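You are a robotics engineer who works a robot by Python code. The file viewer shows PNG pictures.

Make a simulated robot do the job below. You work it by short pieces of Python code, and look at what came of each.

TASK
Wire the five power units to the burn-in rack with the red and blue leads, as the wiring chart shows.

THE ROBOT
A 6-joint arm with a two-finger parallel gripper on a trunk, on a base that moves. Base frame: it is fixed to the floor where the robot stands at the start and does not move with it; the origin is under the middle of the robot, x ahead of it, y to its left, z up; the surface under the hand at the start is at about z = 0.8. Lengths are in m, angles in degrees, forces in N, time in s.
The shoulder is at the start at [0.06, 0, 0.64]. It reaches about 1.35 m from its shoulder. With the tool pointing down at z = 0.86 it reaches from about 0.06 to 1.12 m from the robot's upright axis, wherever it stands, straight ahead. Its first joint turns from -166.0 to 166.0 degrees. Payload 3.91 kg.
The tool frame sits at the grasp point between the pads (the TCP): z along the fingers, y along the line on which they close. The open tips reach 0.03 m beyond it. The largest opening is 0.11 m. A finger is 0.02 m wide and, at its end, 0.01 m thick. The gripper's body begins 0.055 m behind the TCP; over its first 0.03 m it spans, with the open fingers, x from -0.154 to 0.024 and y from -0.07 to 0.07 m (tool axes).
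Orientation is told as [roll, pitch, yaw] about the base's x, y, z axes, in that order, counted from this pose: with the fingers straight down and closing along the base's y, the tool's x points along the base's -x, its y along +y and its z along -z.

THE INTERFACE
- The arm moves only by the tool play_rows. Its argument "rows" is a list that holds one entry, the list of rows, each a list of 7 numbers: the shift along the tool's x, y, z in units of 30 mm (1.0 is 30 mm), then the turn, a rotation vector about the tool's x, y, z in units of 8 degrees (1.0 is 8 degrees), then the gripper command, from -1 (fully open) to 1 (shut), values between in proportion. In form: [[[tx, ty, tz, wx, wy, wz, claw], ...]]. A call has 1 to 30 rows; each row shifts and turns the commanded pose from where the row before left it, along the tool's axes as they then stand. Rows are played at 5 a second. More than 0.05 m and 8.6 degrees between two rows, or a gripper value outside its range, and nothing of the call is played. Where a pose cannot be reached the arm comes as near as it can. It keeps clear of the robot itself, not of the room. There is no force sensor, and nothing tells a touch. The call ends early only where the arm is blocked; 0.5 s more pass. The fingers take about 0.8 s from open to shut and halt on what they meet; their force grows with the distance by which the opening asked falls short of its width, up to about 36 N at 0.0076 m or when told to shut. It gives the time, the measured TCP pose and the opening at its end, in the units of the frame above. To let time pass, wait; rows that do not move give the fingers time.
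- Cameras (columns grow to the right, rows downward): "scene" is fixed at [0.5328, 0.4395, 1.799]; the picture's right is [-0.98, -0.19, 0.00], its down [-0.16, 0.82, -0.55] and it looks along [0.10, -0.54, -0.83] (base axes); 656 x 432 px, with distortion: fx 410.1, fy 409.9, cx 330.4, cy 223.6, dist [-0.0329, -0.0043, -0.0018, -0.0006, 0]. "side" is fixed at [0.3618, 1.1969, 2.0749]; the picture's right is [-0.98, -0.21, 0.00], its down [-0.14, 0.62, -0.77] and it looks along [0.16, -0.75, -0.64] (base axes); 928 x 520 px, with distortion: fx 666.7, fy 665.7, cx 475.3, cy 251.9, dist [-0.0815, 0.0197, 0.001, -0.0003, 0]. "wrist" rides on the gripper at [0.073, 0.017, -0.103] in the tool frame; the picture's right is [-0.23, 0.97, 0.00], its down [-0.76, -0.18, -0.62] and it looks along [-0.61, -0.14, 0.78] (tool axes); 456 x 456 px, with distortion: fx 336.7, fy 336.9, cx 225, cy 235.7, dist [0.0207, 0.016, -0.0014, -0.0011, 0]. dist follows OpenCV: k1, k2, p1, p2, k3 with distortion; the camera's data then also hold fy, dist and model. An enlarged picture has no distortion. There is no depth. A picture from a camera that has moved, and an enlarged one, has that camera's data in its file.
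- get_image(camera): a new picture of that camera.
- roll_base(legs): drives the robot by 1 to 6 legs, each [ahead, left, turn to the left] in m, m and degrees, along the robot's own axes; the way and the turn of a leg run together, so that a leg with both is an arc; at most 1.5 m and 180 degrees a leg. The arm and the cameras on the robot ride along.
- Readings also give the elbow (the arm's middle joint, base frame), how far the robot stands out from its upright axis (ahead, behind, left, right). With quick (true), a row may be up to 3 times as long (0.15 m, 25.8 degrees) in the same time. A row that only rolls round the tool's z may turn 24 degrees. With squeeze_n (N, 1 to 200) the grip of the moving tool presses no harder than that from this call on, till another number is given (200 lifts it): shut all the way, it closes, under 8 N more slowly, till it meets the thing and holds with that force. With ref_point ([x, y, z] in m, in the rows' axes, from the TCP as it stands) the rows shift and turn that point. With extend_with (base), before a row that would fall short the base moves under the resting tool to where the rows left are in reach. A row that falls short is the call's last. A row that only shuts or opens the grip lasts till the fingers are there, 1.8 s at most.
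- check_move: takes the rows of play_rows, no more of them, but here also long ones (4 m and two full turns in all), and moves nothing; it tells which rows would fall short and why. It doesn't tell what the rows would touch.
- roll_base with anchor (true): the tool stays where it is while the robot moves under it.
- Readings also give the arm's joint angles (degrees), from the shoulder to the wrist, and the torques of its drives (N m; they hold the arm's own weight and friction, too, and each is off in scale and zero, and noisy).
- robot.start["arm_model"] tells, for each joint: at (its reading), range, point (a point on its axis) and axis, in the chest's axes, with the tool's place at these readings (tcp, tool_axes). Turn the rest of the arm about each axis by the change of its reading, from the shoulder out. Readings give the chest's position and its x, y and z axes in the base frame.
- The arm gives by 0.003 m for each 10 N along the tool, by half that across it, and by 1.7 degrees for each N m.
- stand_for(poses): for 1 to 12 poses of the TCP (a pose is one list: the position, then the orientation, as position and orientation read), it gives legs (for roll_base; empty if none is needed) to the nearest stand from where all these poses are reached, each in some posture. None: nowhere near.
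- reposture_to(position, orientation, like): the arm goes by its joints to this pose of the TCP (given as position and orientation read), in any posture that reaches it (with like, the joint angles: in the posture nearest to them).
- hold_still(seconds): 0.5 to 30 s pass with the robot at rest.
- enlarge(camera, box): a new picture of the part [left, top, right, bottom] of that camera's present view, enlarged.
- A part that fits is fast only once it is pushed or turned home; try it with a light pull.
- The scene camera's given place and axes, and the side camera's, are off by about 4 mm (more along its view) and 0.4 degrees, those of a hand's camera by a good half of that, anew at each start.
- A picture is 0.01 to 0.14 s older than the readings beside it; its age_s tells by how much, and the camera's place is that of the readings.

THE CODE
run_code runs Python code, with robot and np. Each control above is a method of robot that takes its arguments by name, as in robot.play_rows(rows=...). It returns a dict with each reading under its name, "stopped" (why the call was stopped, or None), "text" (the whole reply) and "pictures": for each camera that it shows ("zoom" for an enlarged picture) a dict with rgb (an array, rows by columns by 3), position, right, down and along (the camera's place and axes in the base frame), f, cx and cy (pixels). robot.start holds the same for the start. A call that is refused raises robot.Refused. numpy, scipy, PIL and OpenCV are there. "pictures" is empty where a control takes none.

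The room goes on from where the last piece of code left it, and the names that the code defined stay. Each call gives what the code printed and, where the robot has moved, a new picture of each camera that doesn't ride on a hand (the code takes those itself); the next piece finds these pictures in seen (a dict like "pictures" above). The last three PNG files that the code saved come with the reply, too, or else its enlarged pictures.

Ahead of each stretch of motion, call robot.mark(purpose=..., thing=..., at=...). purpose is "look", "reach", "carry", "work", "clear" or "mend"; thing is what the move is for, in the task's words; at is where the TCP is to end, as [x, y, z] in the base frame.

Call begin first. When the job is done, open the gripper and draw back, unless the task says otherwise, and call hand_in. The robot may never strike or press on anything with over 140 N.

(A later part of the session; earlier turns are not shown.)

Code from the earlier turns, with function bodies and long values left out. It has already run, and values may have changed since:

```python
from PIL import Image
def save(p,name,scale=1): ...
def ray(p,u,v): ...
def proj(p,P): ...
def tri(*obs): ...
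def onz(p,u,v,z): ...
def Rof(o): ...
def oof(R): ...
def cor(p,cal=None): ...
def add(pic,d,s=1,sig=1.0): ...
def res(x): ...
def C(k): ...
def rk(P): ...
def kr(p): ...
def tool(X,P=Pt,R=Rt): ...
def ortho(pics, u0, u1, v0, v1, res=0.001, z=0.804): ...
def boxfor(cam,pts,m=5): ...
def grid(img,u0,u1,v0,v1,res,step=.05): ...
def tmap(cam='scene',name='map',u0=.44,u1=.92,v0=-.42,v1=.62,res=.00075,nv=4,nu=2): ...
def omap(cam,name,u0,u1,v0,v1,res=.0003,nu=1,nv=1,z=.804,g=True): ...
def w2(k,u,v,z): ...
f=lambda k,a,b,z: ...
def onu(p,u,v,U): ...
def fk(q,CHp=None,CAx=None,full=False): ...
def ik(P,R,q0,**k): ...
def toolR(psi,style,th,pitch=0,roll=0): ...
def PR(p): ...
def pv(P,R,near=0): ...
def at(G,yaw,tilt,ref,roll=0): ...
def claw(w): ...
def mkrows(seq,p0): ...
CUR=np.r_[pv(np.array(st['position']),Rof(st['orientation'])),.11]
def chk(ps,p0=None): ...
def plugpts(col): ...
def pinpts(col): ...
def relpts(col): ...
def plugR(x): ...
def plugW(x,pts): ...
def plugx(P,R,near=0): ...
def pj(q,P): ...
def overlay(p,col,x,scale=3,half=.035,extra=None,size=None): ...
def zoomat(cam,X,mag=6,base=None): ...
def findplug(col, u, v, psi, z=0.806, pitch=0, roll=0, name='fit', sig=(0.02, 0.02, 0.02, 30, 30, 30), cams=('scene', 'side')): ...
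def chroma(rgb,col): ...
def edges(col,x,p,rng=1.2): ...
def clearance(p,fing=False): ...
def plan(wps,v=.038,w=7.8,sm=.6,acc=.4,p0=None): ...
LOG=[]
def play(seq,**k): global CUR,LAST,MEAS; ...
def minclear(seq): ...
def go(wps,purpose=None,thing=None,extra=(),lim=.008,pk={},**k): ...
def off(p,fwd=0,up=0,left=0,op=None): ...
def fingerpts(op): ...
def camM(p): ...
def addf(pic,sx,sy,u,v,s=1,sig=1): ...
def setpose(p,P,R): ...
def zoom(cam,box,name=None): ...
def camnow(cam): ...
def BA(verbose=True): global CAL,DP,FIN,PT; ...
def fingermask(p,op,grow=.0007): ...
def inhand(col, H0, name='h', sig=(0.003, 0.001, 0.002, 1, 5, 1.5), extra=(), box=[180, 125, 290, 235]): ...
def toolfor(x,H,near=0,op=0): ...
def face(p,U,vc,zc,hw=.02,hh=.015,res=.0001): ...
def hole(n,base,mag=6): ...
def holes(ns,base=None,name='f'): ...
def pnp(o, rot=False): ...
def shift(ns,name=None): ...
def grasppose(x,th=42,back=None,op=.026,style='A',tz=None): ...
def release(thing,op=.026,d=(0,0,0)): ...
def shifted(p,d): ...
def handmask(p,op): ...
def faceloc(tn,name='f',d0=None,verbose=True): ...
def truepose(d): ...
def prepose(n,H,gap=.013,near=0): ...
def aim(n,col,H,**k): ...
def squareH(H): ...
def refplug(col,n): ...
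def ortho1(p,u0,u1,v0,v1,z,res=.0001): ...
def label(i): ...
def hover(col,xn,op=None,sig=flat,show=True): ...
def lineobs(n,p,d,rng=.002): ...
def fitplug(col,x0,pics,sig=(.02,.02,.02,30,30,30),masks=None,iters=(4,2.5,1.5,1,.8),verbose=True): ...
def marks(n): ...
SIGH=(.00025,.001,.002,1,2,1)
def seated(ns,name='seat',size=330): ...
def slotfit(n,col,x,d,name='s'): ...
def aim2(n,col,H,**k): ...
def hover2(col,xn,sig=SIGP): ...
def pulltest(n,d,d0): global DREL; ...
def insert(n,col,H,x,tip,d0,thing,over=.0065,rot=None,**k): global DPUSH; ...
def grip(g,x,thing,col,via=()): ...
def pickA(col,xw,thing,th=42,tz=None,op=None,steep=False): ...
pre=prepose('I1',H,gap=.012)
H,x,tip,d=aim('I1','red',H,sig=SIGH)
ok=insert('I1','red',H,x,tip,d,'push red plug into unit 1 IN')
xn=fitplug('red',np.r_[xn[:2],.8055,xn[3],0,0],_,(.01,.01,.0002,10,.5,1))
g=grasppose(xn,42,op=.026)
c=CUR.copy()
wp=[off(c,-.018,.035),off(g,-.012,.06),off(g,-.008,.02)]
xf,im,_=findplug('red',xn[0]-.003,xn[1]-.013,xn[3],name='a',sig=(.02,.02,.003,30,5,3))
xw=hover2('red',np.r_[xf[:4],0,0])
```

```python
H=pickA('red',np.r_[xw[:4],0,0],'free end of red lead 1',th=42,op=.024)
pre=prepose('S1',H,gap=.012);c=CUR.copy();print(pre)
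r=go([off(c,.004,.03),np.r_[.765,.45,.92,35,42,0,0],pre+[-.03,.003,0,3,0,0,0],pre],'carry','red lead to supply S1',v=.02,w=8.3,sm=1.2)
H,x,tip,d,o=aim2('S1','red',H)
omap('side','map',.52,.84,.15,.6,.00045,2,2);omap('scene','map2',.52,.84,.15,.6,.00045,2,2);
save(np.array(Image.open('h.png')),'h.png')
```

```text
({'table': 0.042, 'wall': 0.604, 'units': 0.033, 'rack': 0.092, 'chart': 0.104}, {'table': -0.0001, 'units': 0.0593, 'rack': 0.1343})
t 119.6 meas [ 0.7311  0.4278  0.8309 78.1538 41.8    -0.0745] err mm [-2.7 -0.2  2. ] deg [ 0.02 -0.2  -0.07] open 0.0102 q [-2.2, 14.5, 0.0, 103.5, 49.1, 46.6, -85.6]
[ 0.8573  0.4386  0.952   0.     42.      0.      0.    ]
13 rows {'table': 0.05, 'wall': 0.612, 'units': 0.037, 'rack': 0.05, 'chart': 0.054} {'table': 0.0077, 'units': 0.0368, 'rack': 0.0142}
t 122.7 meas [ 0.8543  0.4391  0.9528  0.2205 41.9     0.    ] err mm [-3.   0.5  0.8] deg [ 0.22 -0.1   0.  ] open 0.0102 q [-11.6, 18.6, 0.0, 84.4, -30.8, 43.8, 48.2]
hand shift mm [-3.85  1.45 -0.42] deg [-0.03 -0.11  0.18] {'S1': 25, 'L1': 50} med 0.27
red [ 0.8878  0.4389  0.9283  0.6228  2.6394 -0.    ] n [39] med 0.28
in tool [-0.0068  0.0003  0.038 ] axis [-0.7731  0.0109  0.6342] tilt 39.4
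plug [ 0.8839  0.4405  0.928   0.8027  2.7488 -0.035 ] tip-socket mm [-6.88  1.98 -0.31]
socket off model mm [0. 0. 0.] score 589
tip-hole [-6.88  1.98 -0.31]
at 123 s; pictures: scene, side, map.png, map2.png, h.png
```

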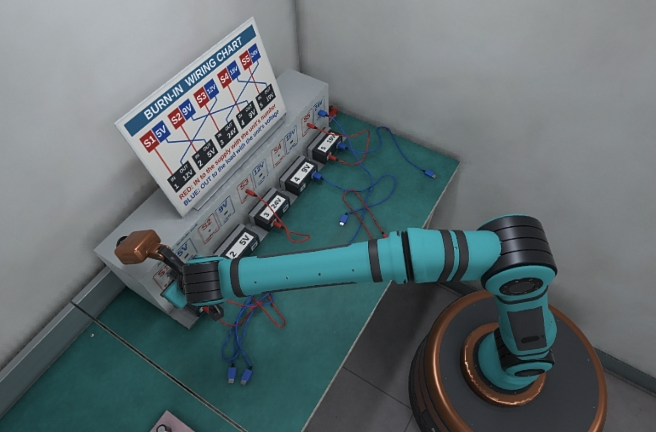

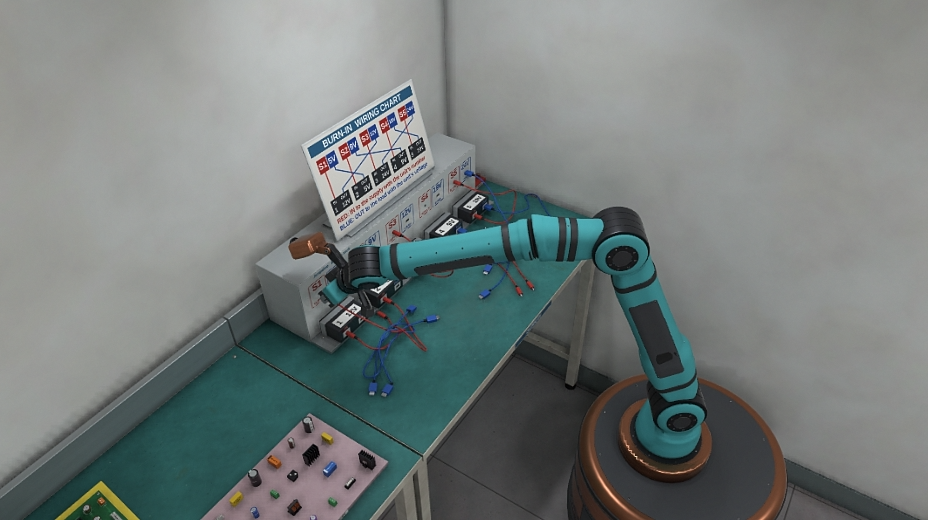

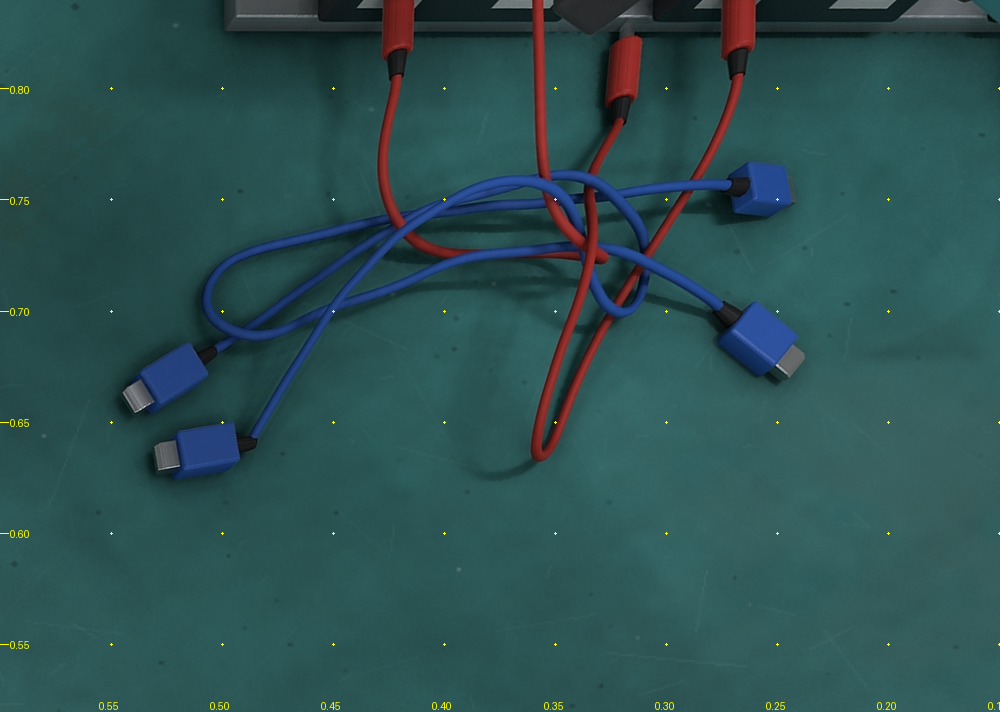

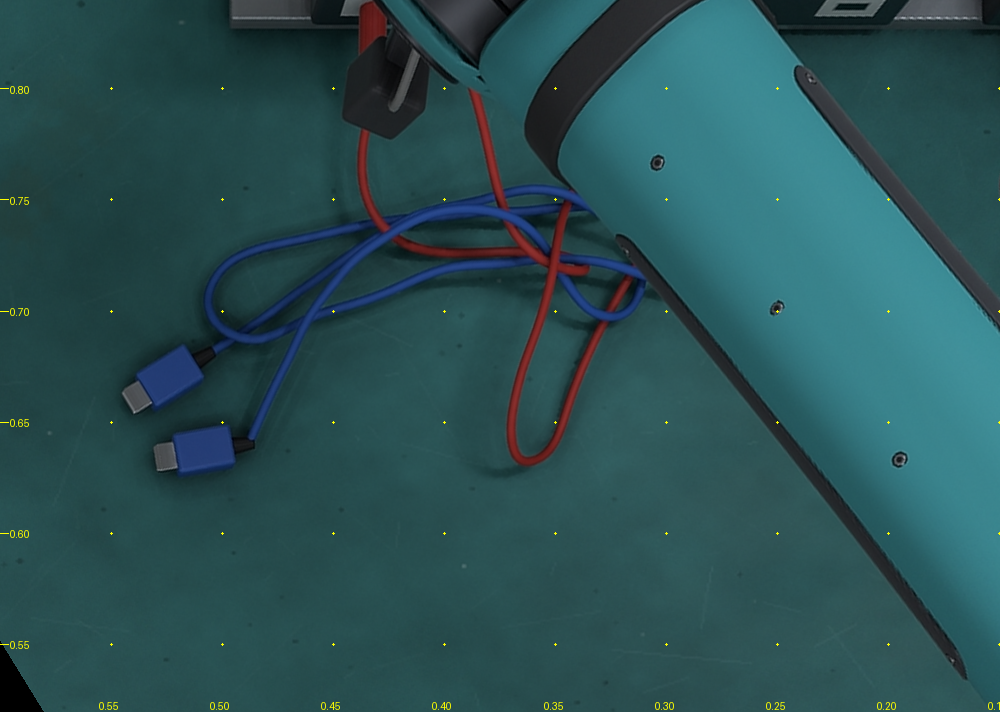

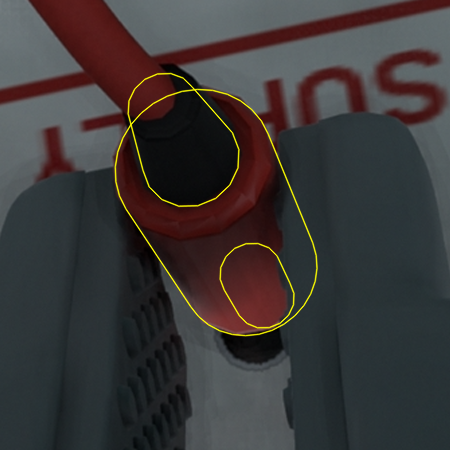

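```python
ok=insert('S1','red',H,x,tip-o,d,'push red plug into supply S1',rot=(0,1.3,0));print(ok)
z=zoomat('side',kr([.74,.36,.82]),6);save(z,'a.png',1.5)
x2,im,_=findplug('red',.807,.319,-2,name='b',sig=(.02,.02,.003,30,5,3),cams=('side',))
```

```text
t 124.0 meas [ 0.8666  0.4372  0.9543  0.2558 40.3    -0.0763] err mm [-7.1  0.6  1.1] deg [ 0.26 -0.4  -0.08] open 0.0102 q [-10.9, 20.0, 0.0, 81.8, -28.1, 45.6, 45.3]
lag 3.2 torque -2.26 before -0.92
t 124.8 meas [ 0.871   0.4375  0.9554  0.0644 39.8007 -0.3073] err mm [-9.2  0.9  2.2] deg [ 0.06 -0.9  -0.31] open 0.0102 q [-10.7, 20.5, 0.0, 80.9, -27.4, 46.3, 44.5]
torque -3.76
hand shift mm [-10.88   1.83   0.95] deg [-0.17  0.81  0.33] {'S1': 37, 'L1': 52} med 0.19
red [0.9102 0.4367 0.9286 0.0509 0.9407 0.0141] n [37] med 0.28
in tool [-0.0067  0.      0.0382] axis [-0.7687  0.0009  0.6396] tilt 39.8
plug [ 0.8993  0.4387  0.9291  0.3842  0.1253 -0.1564] tip-socket mm [8.49 0.12 0.45]
gap at push 0.5
t 125.5 meas [ 0.8704  0.4371  0.9543  0.4861 41.      0.0755] err mm [-1.4  0.3  0.4] deg [0.49 0.3  0.08] open 0.0102 q [-10.8, 20.0, 0.0, 82.0, -28.6, 44.7, 45.6]
torque 0.7
hand shift mm [-2.51  1.56 -0.31] deg [ 0.04 -0.12  0.48] {'S1': 38, 'L1': 54} med 0.24
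hand moved -0.1, held back by 1.3
True
red [ 0.8185  0.3208  0.8082 -1.2006  4.4072 -0.    ] n [81] med 0.3
at 126 s; pictures: scene, side, f.png, a.png, b.png
```

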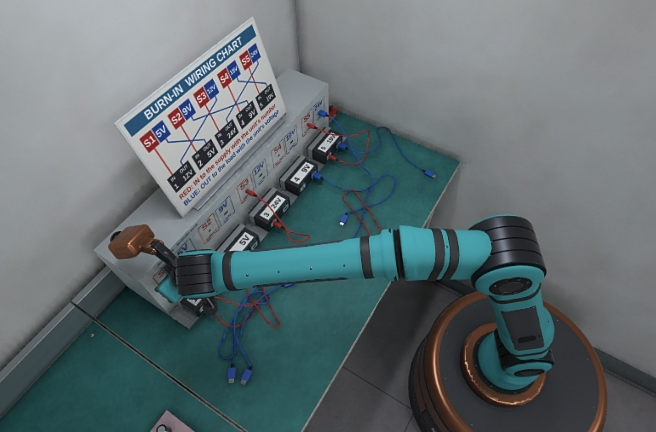

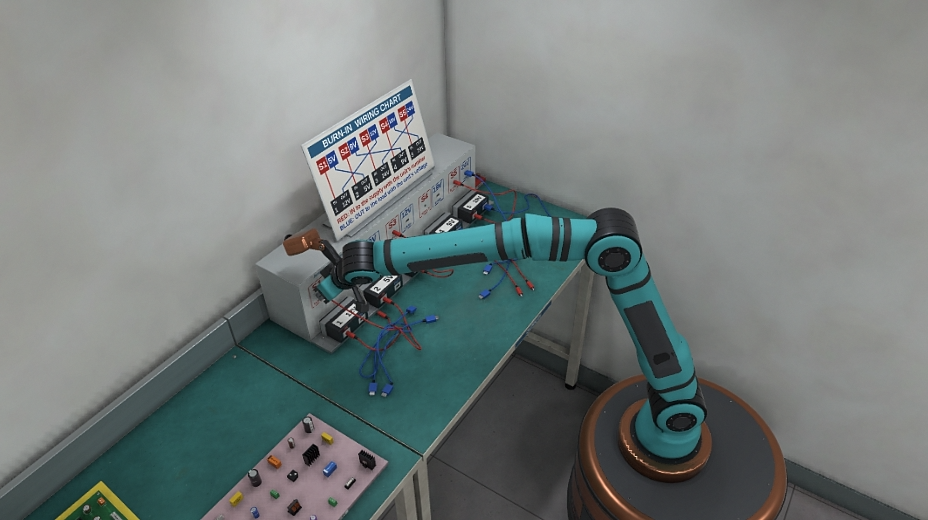

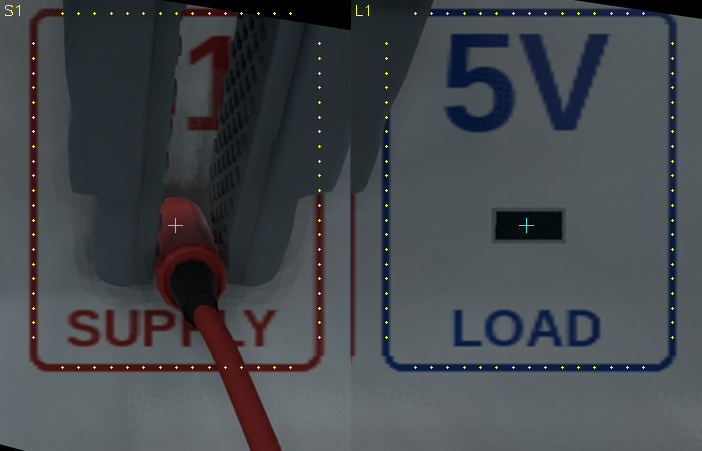

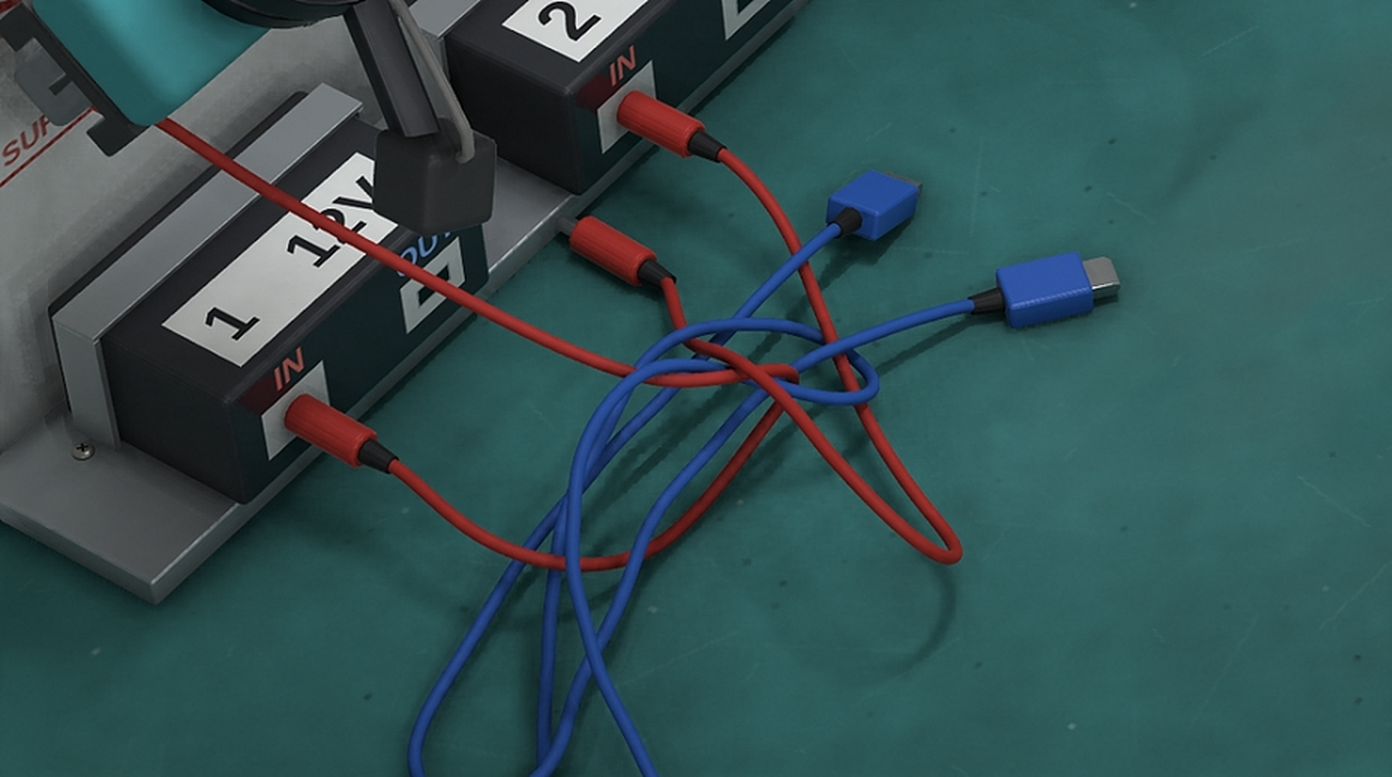

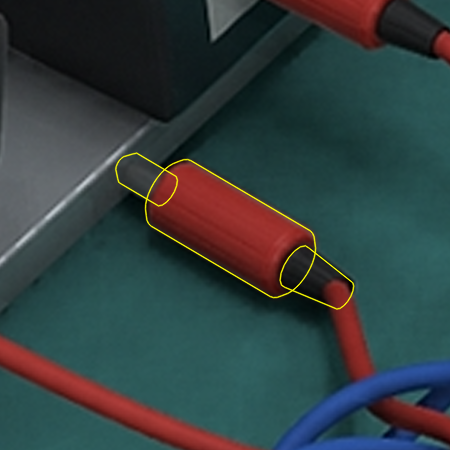

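```python
ims=[]
for a in [(.752,.262,-88,.81,-20),(.686,.266,-125,.808,-12)]:
    x2,im,pics=findplug('blue',a[0],a[1],a[2],z=a[3],pitch=a[4],name=None,sig=(.01,.01,.002,30,30,30),cams=('side',))
    ims.append(np.hstack([im,overlay(zoomat('scene',kr(x2[:3])),'blue',x2)]))
    print('lowest',rk(plugW(x2,np.vstack([plugpts('blue'),pinpts('blue')])))[:,2].min())
save(np.vstack(ims),'a.png')
```

```text
blue [  0.7494   0.2562   0.8089 -81.8548 -21.4394   1.5859] n [74] med 0.23
lowest 0.8039226772024426
blue [   0.6789    0.2537    0.8077 -129.9379    0.6511   -1.4145] n [94] med 0.12
lowest 0.8024613117079787
at 126 s; pictures: a.png
```

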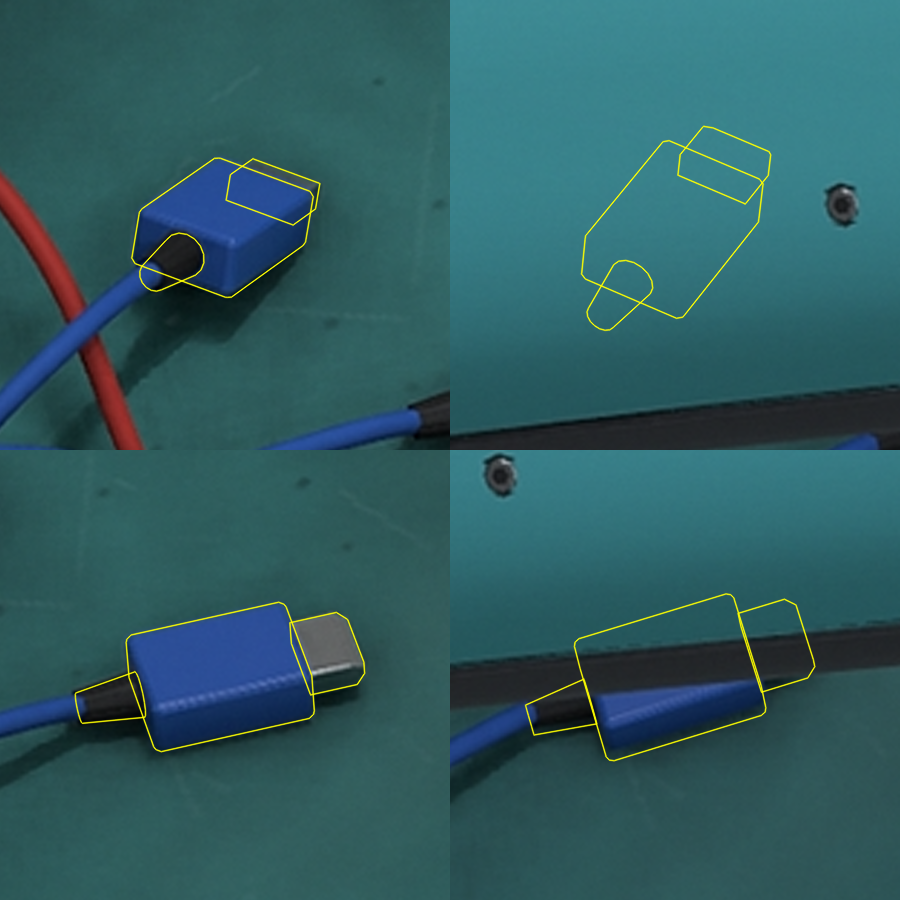

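```python
def Hstd(ang,depth=.0046,back=None):
    t=np.radians(ang);ax=np.array([-np.cos(t),0,np.sin(t)]);y=np.array([0,1.,0]);up=np.cross(ax,y)
    if back is None: back=.02*np.cos(t)+.003
    return (np.array([.01,0,.03])+ax*back+up*depth,np.stack([ax,y,up],1))
print(Hstd(42)[0])
xn=np.r_[.7523,.2527,.8047,-82,-21,0];H=Hstd(41,.007);g=toolfor(xn,H,-82,.03);print(g,clearance(g,True))
release('red plug in supply S1',op=.026,d=DREL);c=CUR.copy()
wp=[off(c,-.022,.035),np.r_[.76,.34,.985,-45,30,0,.03],off(g,-.004,.07),off(g,-.004,.024)]
r=go(wp,'reach','blue lead for unit 1',w=8.3,sm=1.2)
xf,im,pics=findplug('blue',.751,.265,-82,z=.809,pitch=-21,name='a',sig=(.01,.01,.003,30,30,30))
xw=hover2('blue',xn,sig=(.003,.003,.003,6,8,5))
w=camnow('wrist');save(w,'w.png',1.8)
```

```text
[-0.0064  0.      0.0385]
[  0.7495   0.2728   0.8363 -82.      20.       0.       0.03  ] {'table': 0.004649315358488004, 'wall': 0.6398218705050781, 'units': 0.04053364672247961, 'rack': 0.11553364672247968, 'chart': 0.1133348721121259}
t 126.2 meas [ 0.8694  0.4359  0.9549  0.0249 40.7004 -0.2274] err mm [-3.5 -1.   1. ] deg [ 0.02  0.   -0.23] open 0.0264 q [-10.9, 20.1, 0.0, 81.7, -28.8, 45.6, 45.9]
13 rows {'table': 0.104, 'wall': 0.534, 'units': 0.047, 'rack': 0.044, 'chart': 0.046} {'table': 0.0286, 'units': 0.0406, 'rack': 0.0084}
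t 129.3 meas [  0.7482   0.2759   0.8609 -81.9135  19.9     -0.094 ] err mm [-0.7 -0.9  0.6] deg [ 0.09 -0.1  -0.09] open 0.0298 q [-4.8, 17.0, 0.0, 92.2, -19.4, 77.5, 112.8]
blue [  0.7496   0.2558   0.8089 -82.2409 -21.5332   2.758 ] n [71] med 0.23
blue [  0.754    0.2499   0.8031 -82.4536 -20.5277  -0.1467] n [94] med 0.16
at 129 s; pictures: scene, side, a.png, h.png, w.png
```

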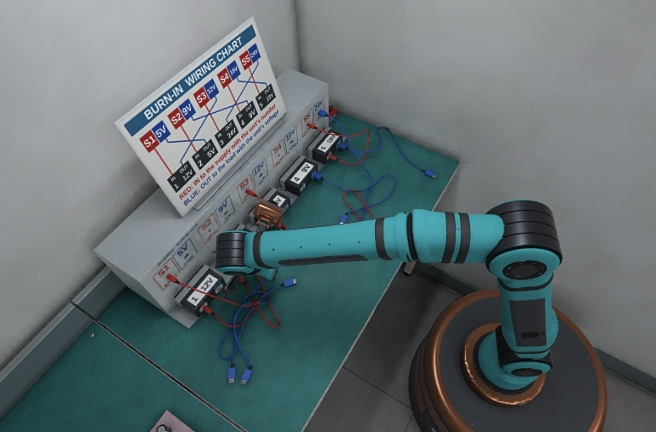

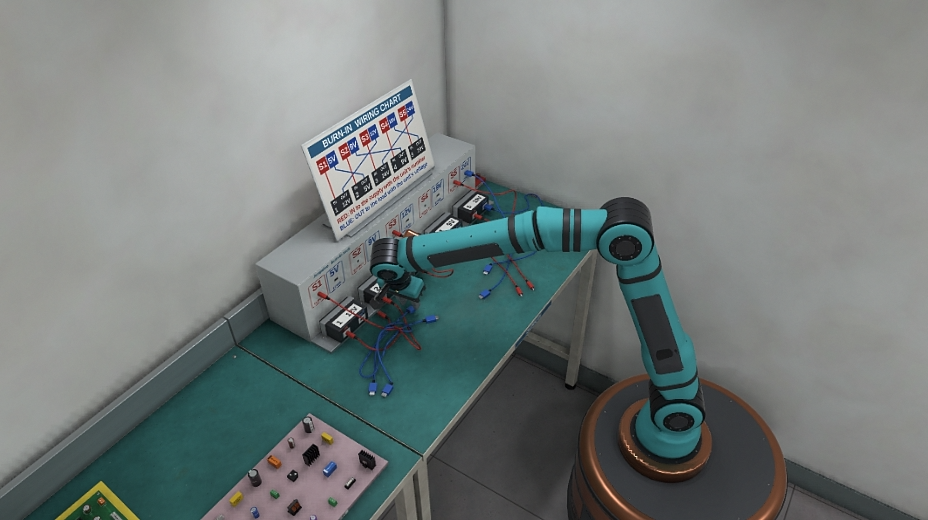

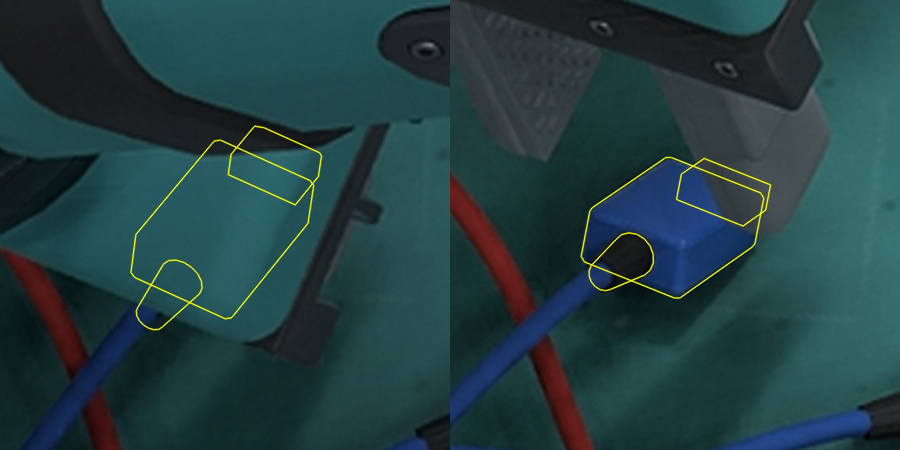

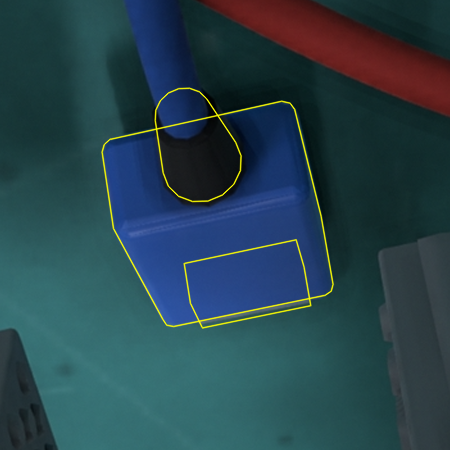

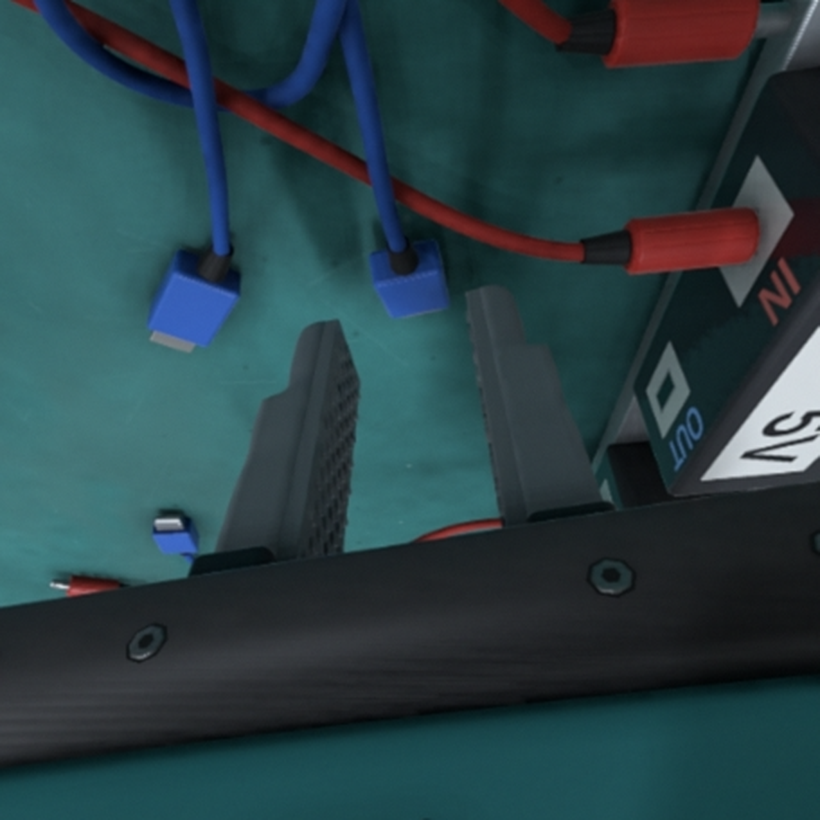

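```python
xn=np.r_[.7538,.2509,.8039,-82.4,-20.7,0];g=toolfor(xn,Hstd(41,.007),-82,.029)
H=squareH(grip(g,xn,'blue lead for unit 1','blue'));assert .015<LAST['opening']<.019
c=CUR.copy()
print(chk([np.r_[.62,.19,.91,-80,25],np.r_[.48,.11,.98,-75,25],np.r_[.38,.06,1.06,-70,25],np.r_[.36,.04,1.15,-60,25]]) if 0 else chk([np.r_[a,0] for a in [[.62,.19,.91,-80,25],[.48,.11,.98,-75,25],[.38,.06,1.06,-70,25],[.36,.04,1.15,-60,25]]]))
r=go([off(c,.006,.025),np.r_[.66,.205,.895,-82,25,0,0],np.r_[.55,.145,.94,-80,25,0,0]],'work','draw the blue lead out of the weave',v=.018,sm=1.2)
print(LOG[-1][4])
def look(X,mag=5,name='a'):
    a=zoomat('side',kr(X),mag);b=zoomat('scene',kr(X),mag*.75);save(a,name+'1.png',1.3);save(b,name+'2.png',1.6)
look([.72,.34,.83])
```

```text
({'table': 0.079, 'wall': 0.529, 'units': 0.022, 'rack': 0.072, 'chart': 0.083}, {'table': 0.0037, 'units': 0.0394, 'rack': 0.1144})
t 130.9 meas [  0.7474   0.2709   0.8352 -82.4145  20.5     -0.0937] err mm [-3.7 -0.3 -0.2] deg [-0.01  0.2  -0.09] open 0.0167 q [-4.5, 17.7, 0.0, 93.9, -20.1, 75.5, 113.9]
every row is in reach
17 rows {'table': 0.085, 'wall': 0.412, 'units': 0.028, 'rack': 0.073, 'chart': 0.086} {'table': 0.0101, 'units': 0.0552, 'rack': 0.1302}
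t 134.7 meas [  0.5483   0.1444   0.9405 -80.095   25.0001   0.1813] err mm [-1.7 -0.6  0.5] deg [-0.09  0.    0.18] open 0.0167 q [-2.9, -6.5, 0.0, 112.5, -24.6, 80.9, 109.2]
[1.72, -17.7, -1.32, -23.22, -1.09, 0.27, 0.04]
at 135 s; pictures: scene, side, a1.png, a2.png
```

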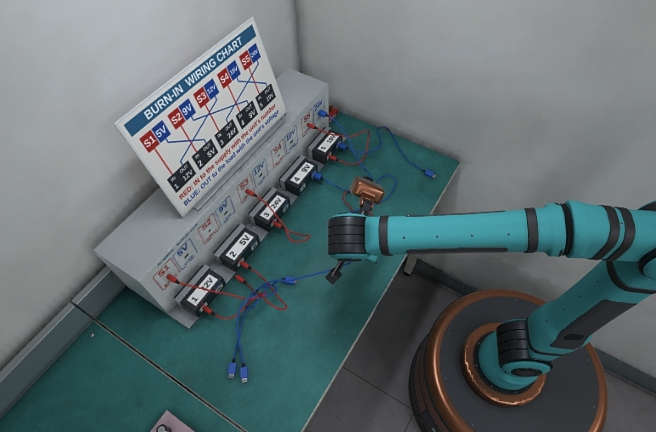

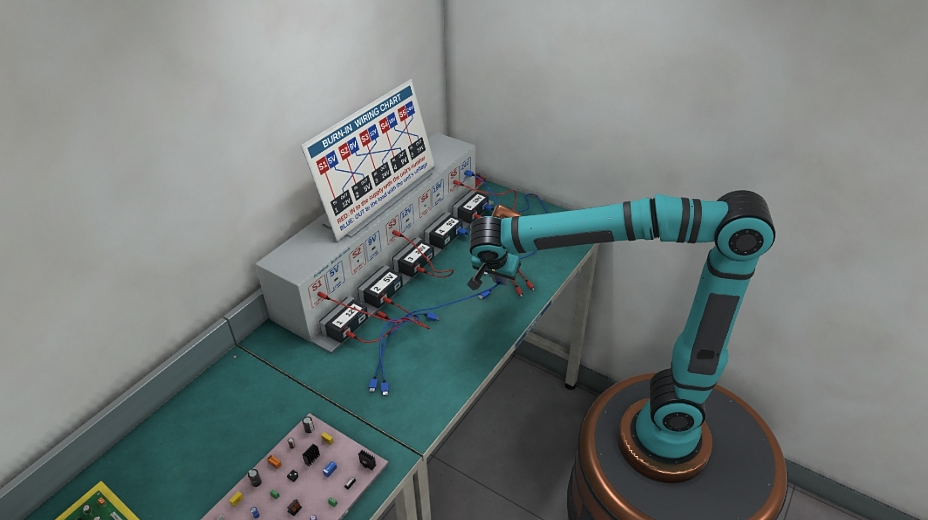

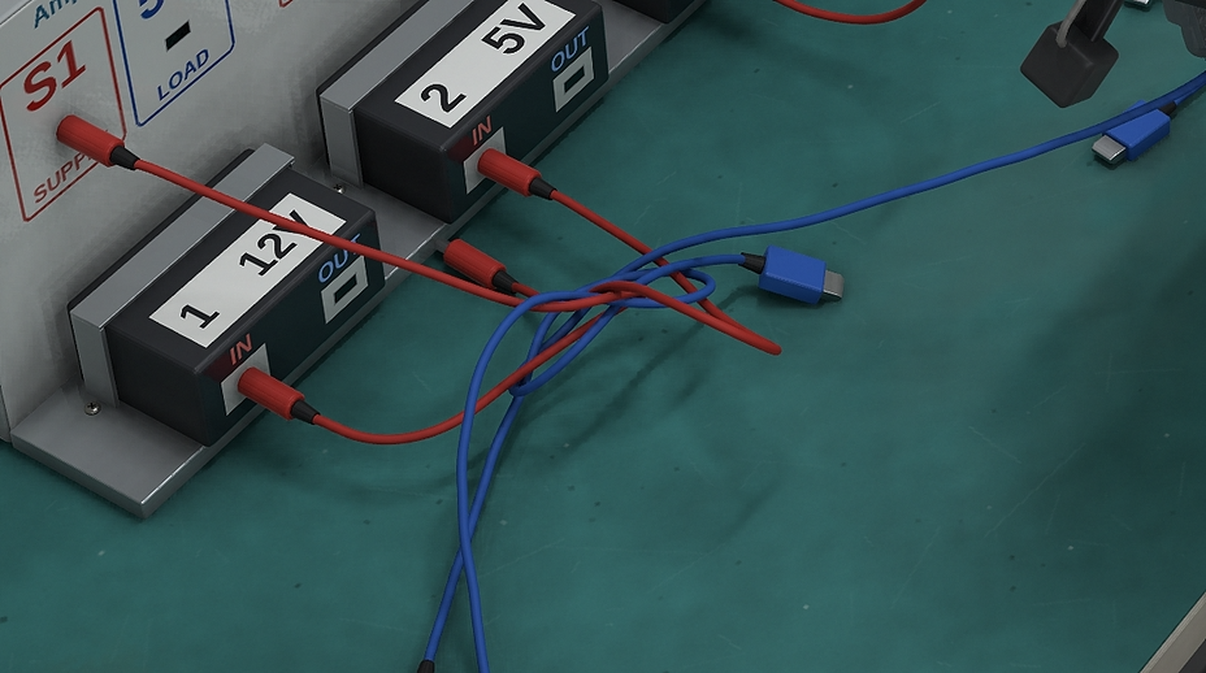

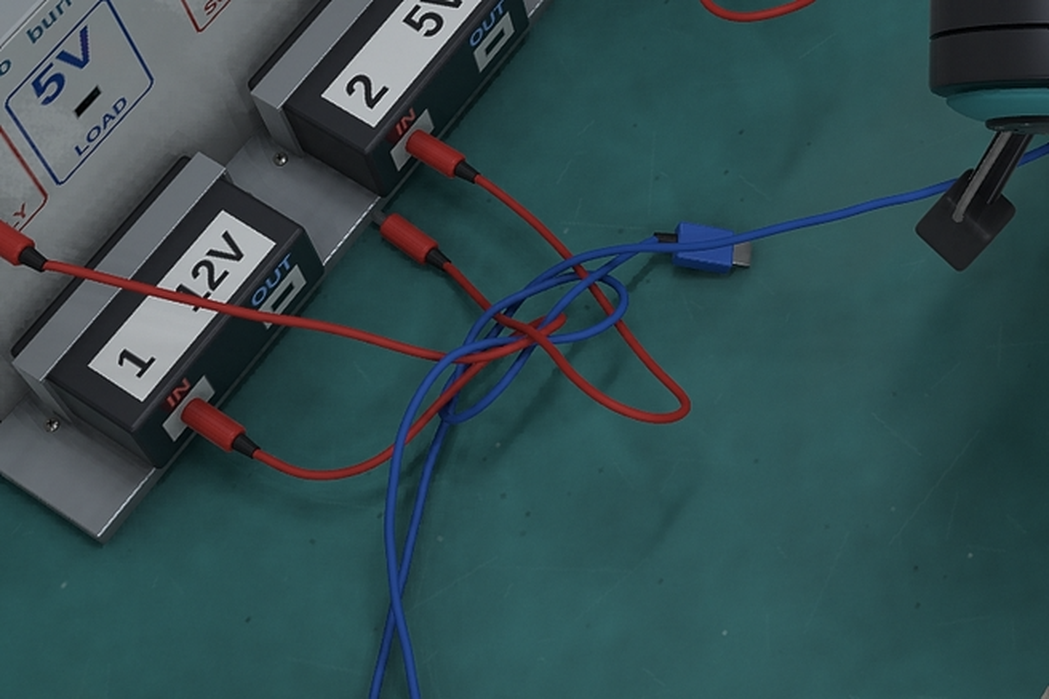

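```python
r=play(plan([np.r_[.46,.095,.975,-78,25,0,0]],v=.016));print(LOG[-1][4])
look([.72,.32,.83])
```

```text
t 137.1 meas [  0.4583   0.0935   0.9745 -78.2372  25.       0.0906] err mm [-1.7 -1.5 -0.5] deg [-0.24  0.    0.09] open 0.0167 q [-1.7, -17.4, 0.0, 118.2, -24.7, 84.3, 104.0]
[1.35, -8.83, -1.61, -23.48, -1.13, 0.27, 0.05]
at 137 s; pictures: scene, side, a1.png, a2.png
```

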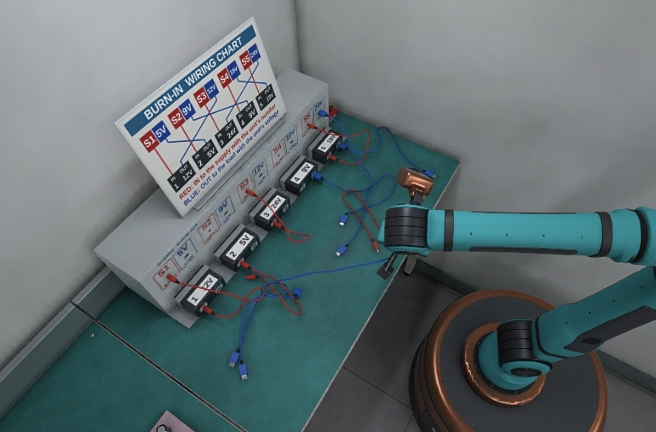

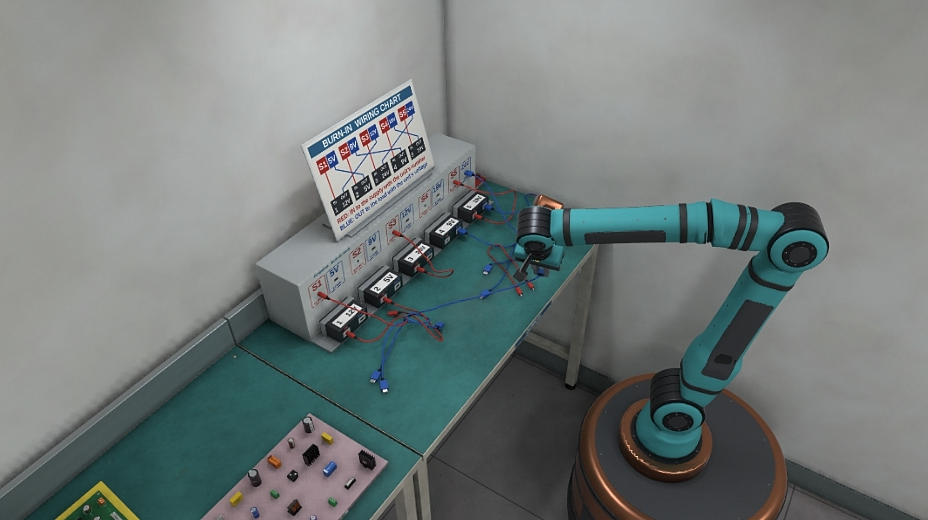

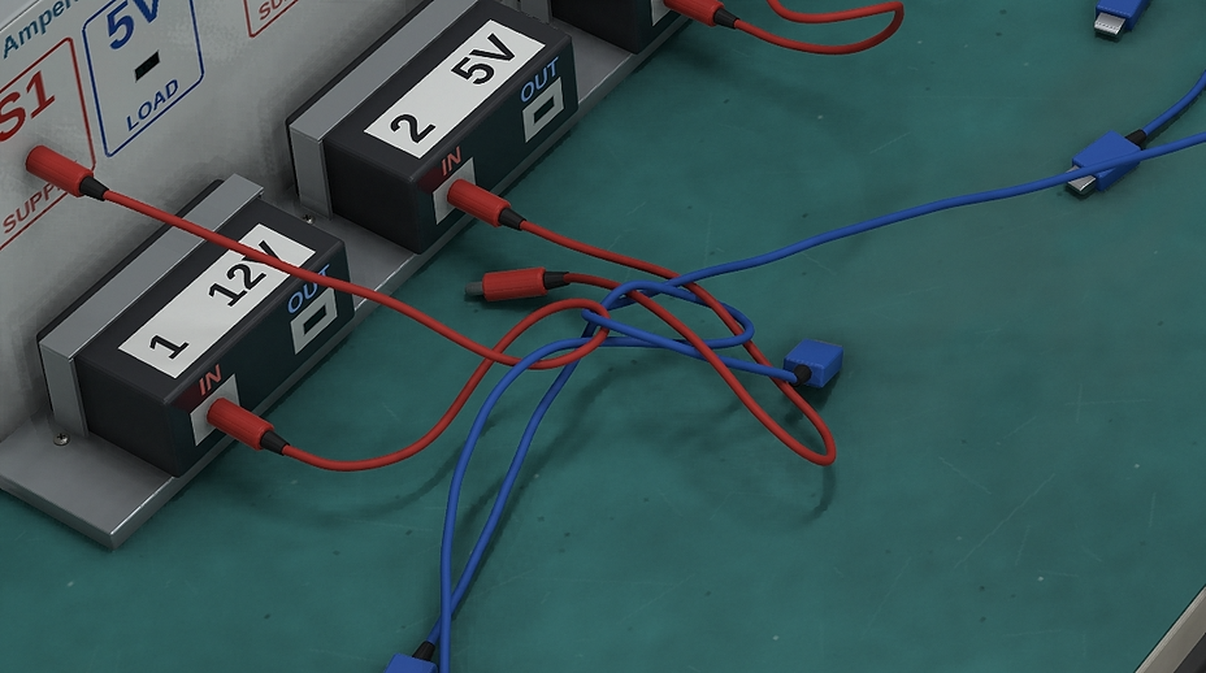

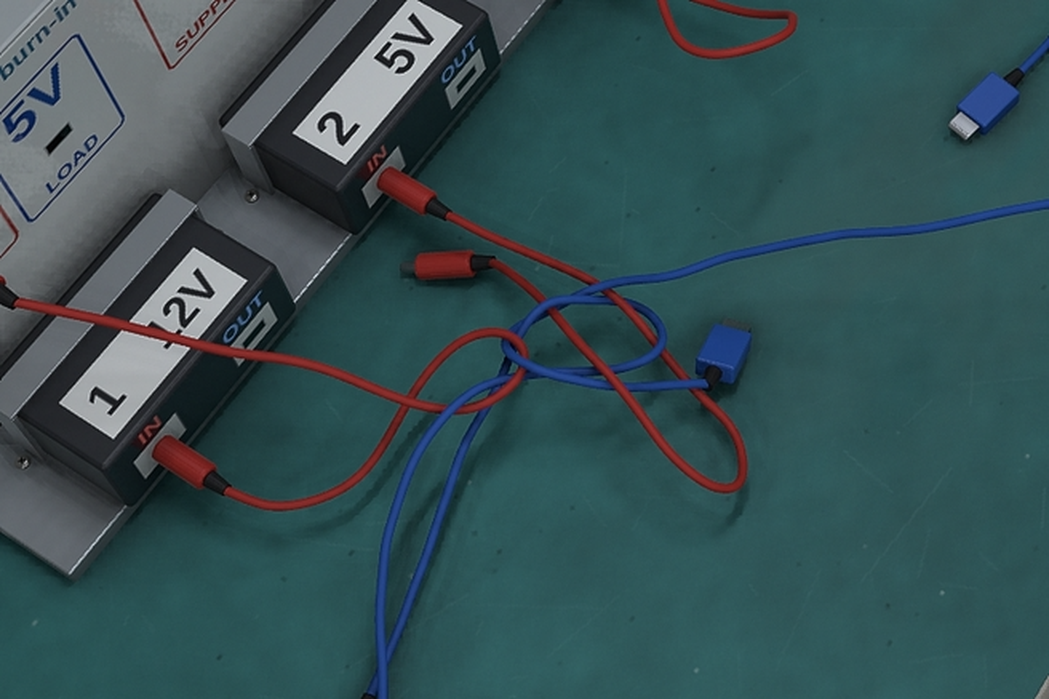

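```python
r=play(plan([np.r_[.385,.055,1.005,-75,25,0,0]],v=.014));print(LOG[-1][4])
look([.72,.32,.83])
```

```text
t 139.2 meas [  0.3852   0.0531   1.0054 -75.2068  25.1003  -0.2717] err mm [ 0.2 -1.9  0.4] deg [-0.21  0.1  -0.27] open 0.0167 q [-0.3, -26.5, 0.0, 121.3, -24.9, 88.3, 97.4]
[1.47, 0.12, -1.45, -23.94, -1.25, 0.4, 0.04]
at 140 s; pictures: scene, side, a1.png, a2.png
```

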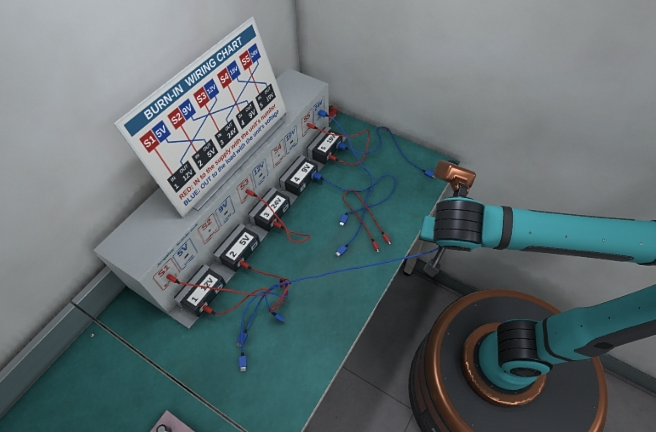

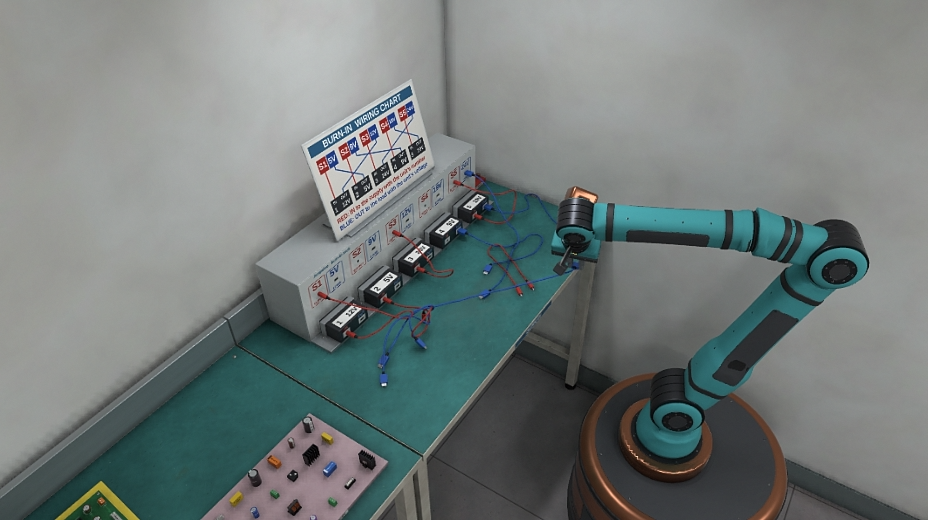

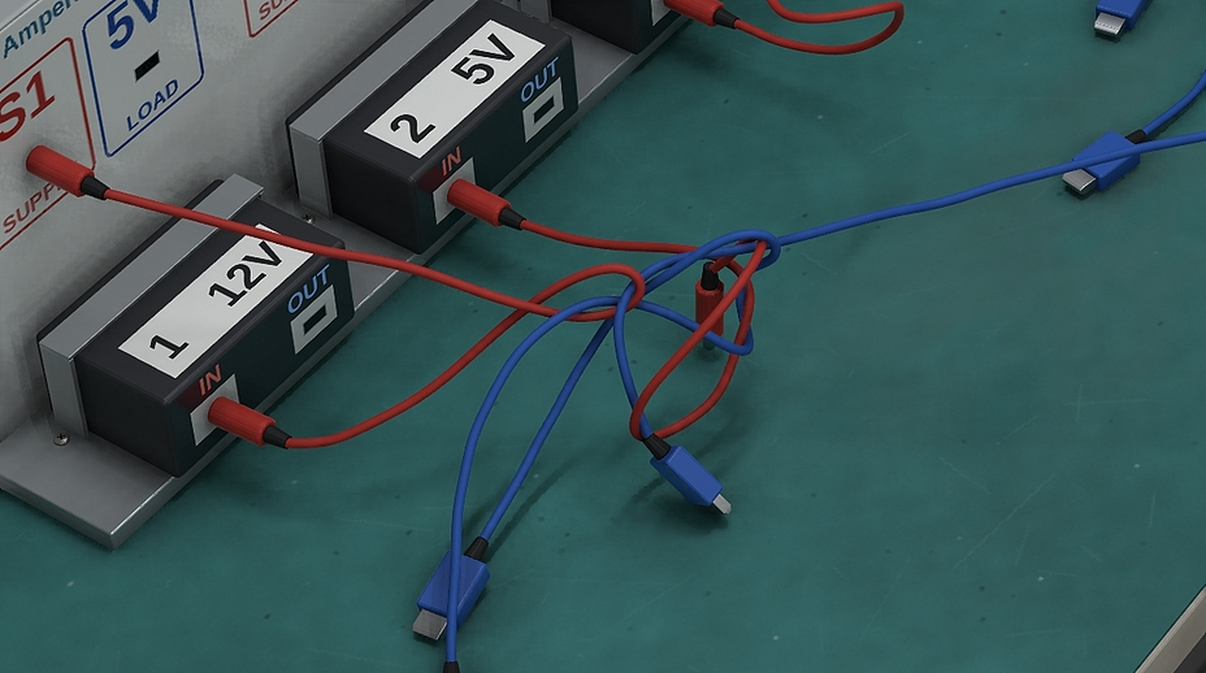

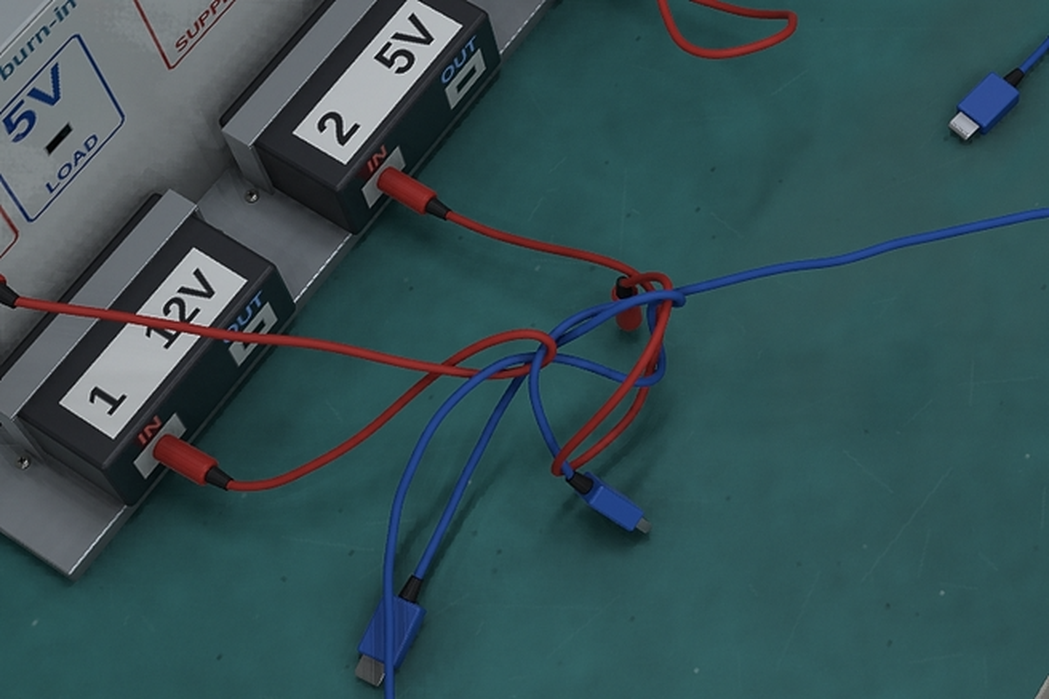

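```python
r=play(plan([np.r_[.345,.032,1.025,-72,25,0,0]],v=.01));print(LOG[-1][4])
look([.70,.30,.83])
```

```text
t 143.3 meas [  0.3434   0.0299   1.0251 -71.8795  25.1      0.    ] err mm [-1.6 -2.1  0.1] deg [0.12 0.1  0.  ] open 0.0167 q [1.2, -31.8, 0.0, 122.0, -25.0, 90.3, 91.3]
[1.78, 4.29, -1.56, -23.98, -1.1, 0.19, 0.07]
at 144 s; pictures: scene, side, a1.png, a2.png
```

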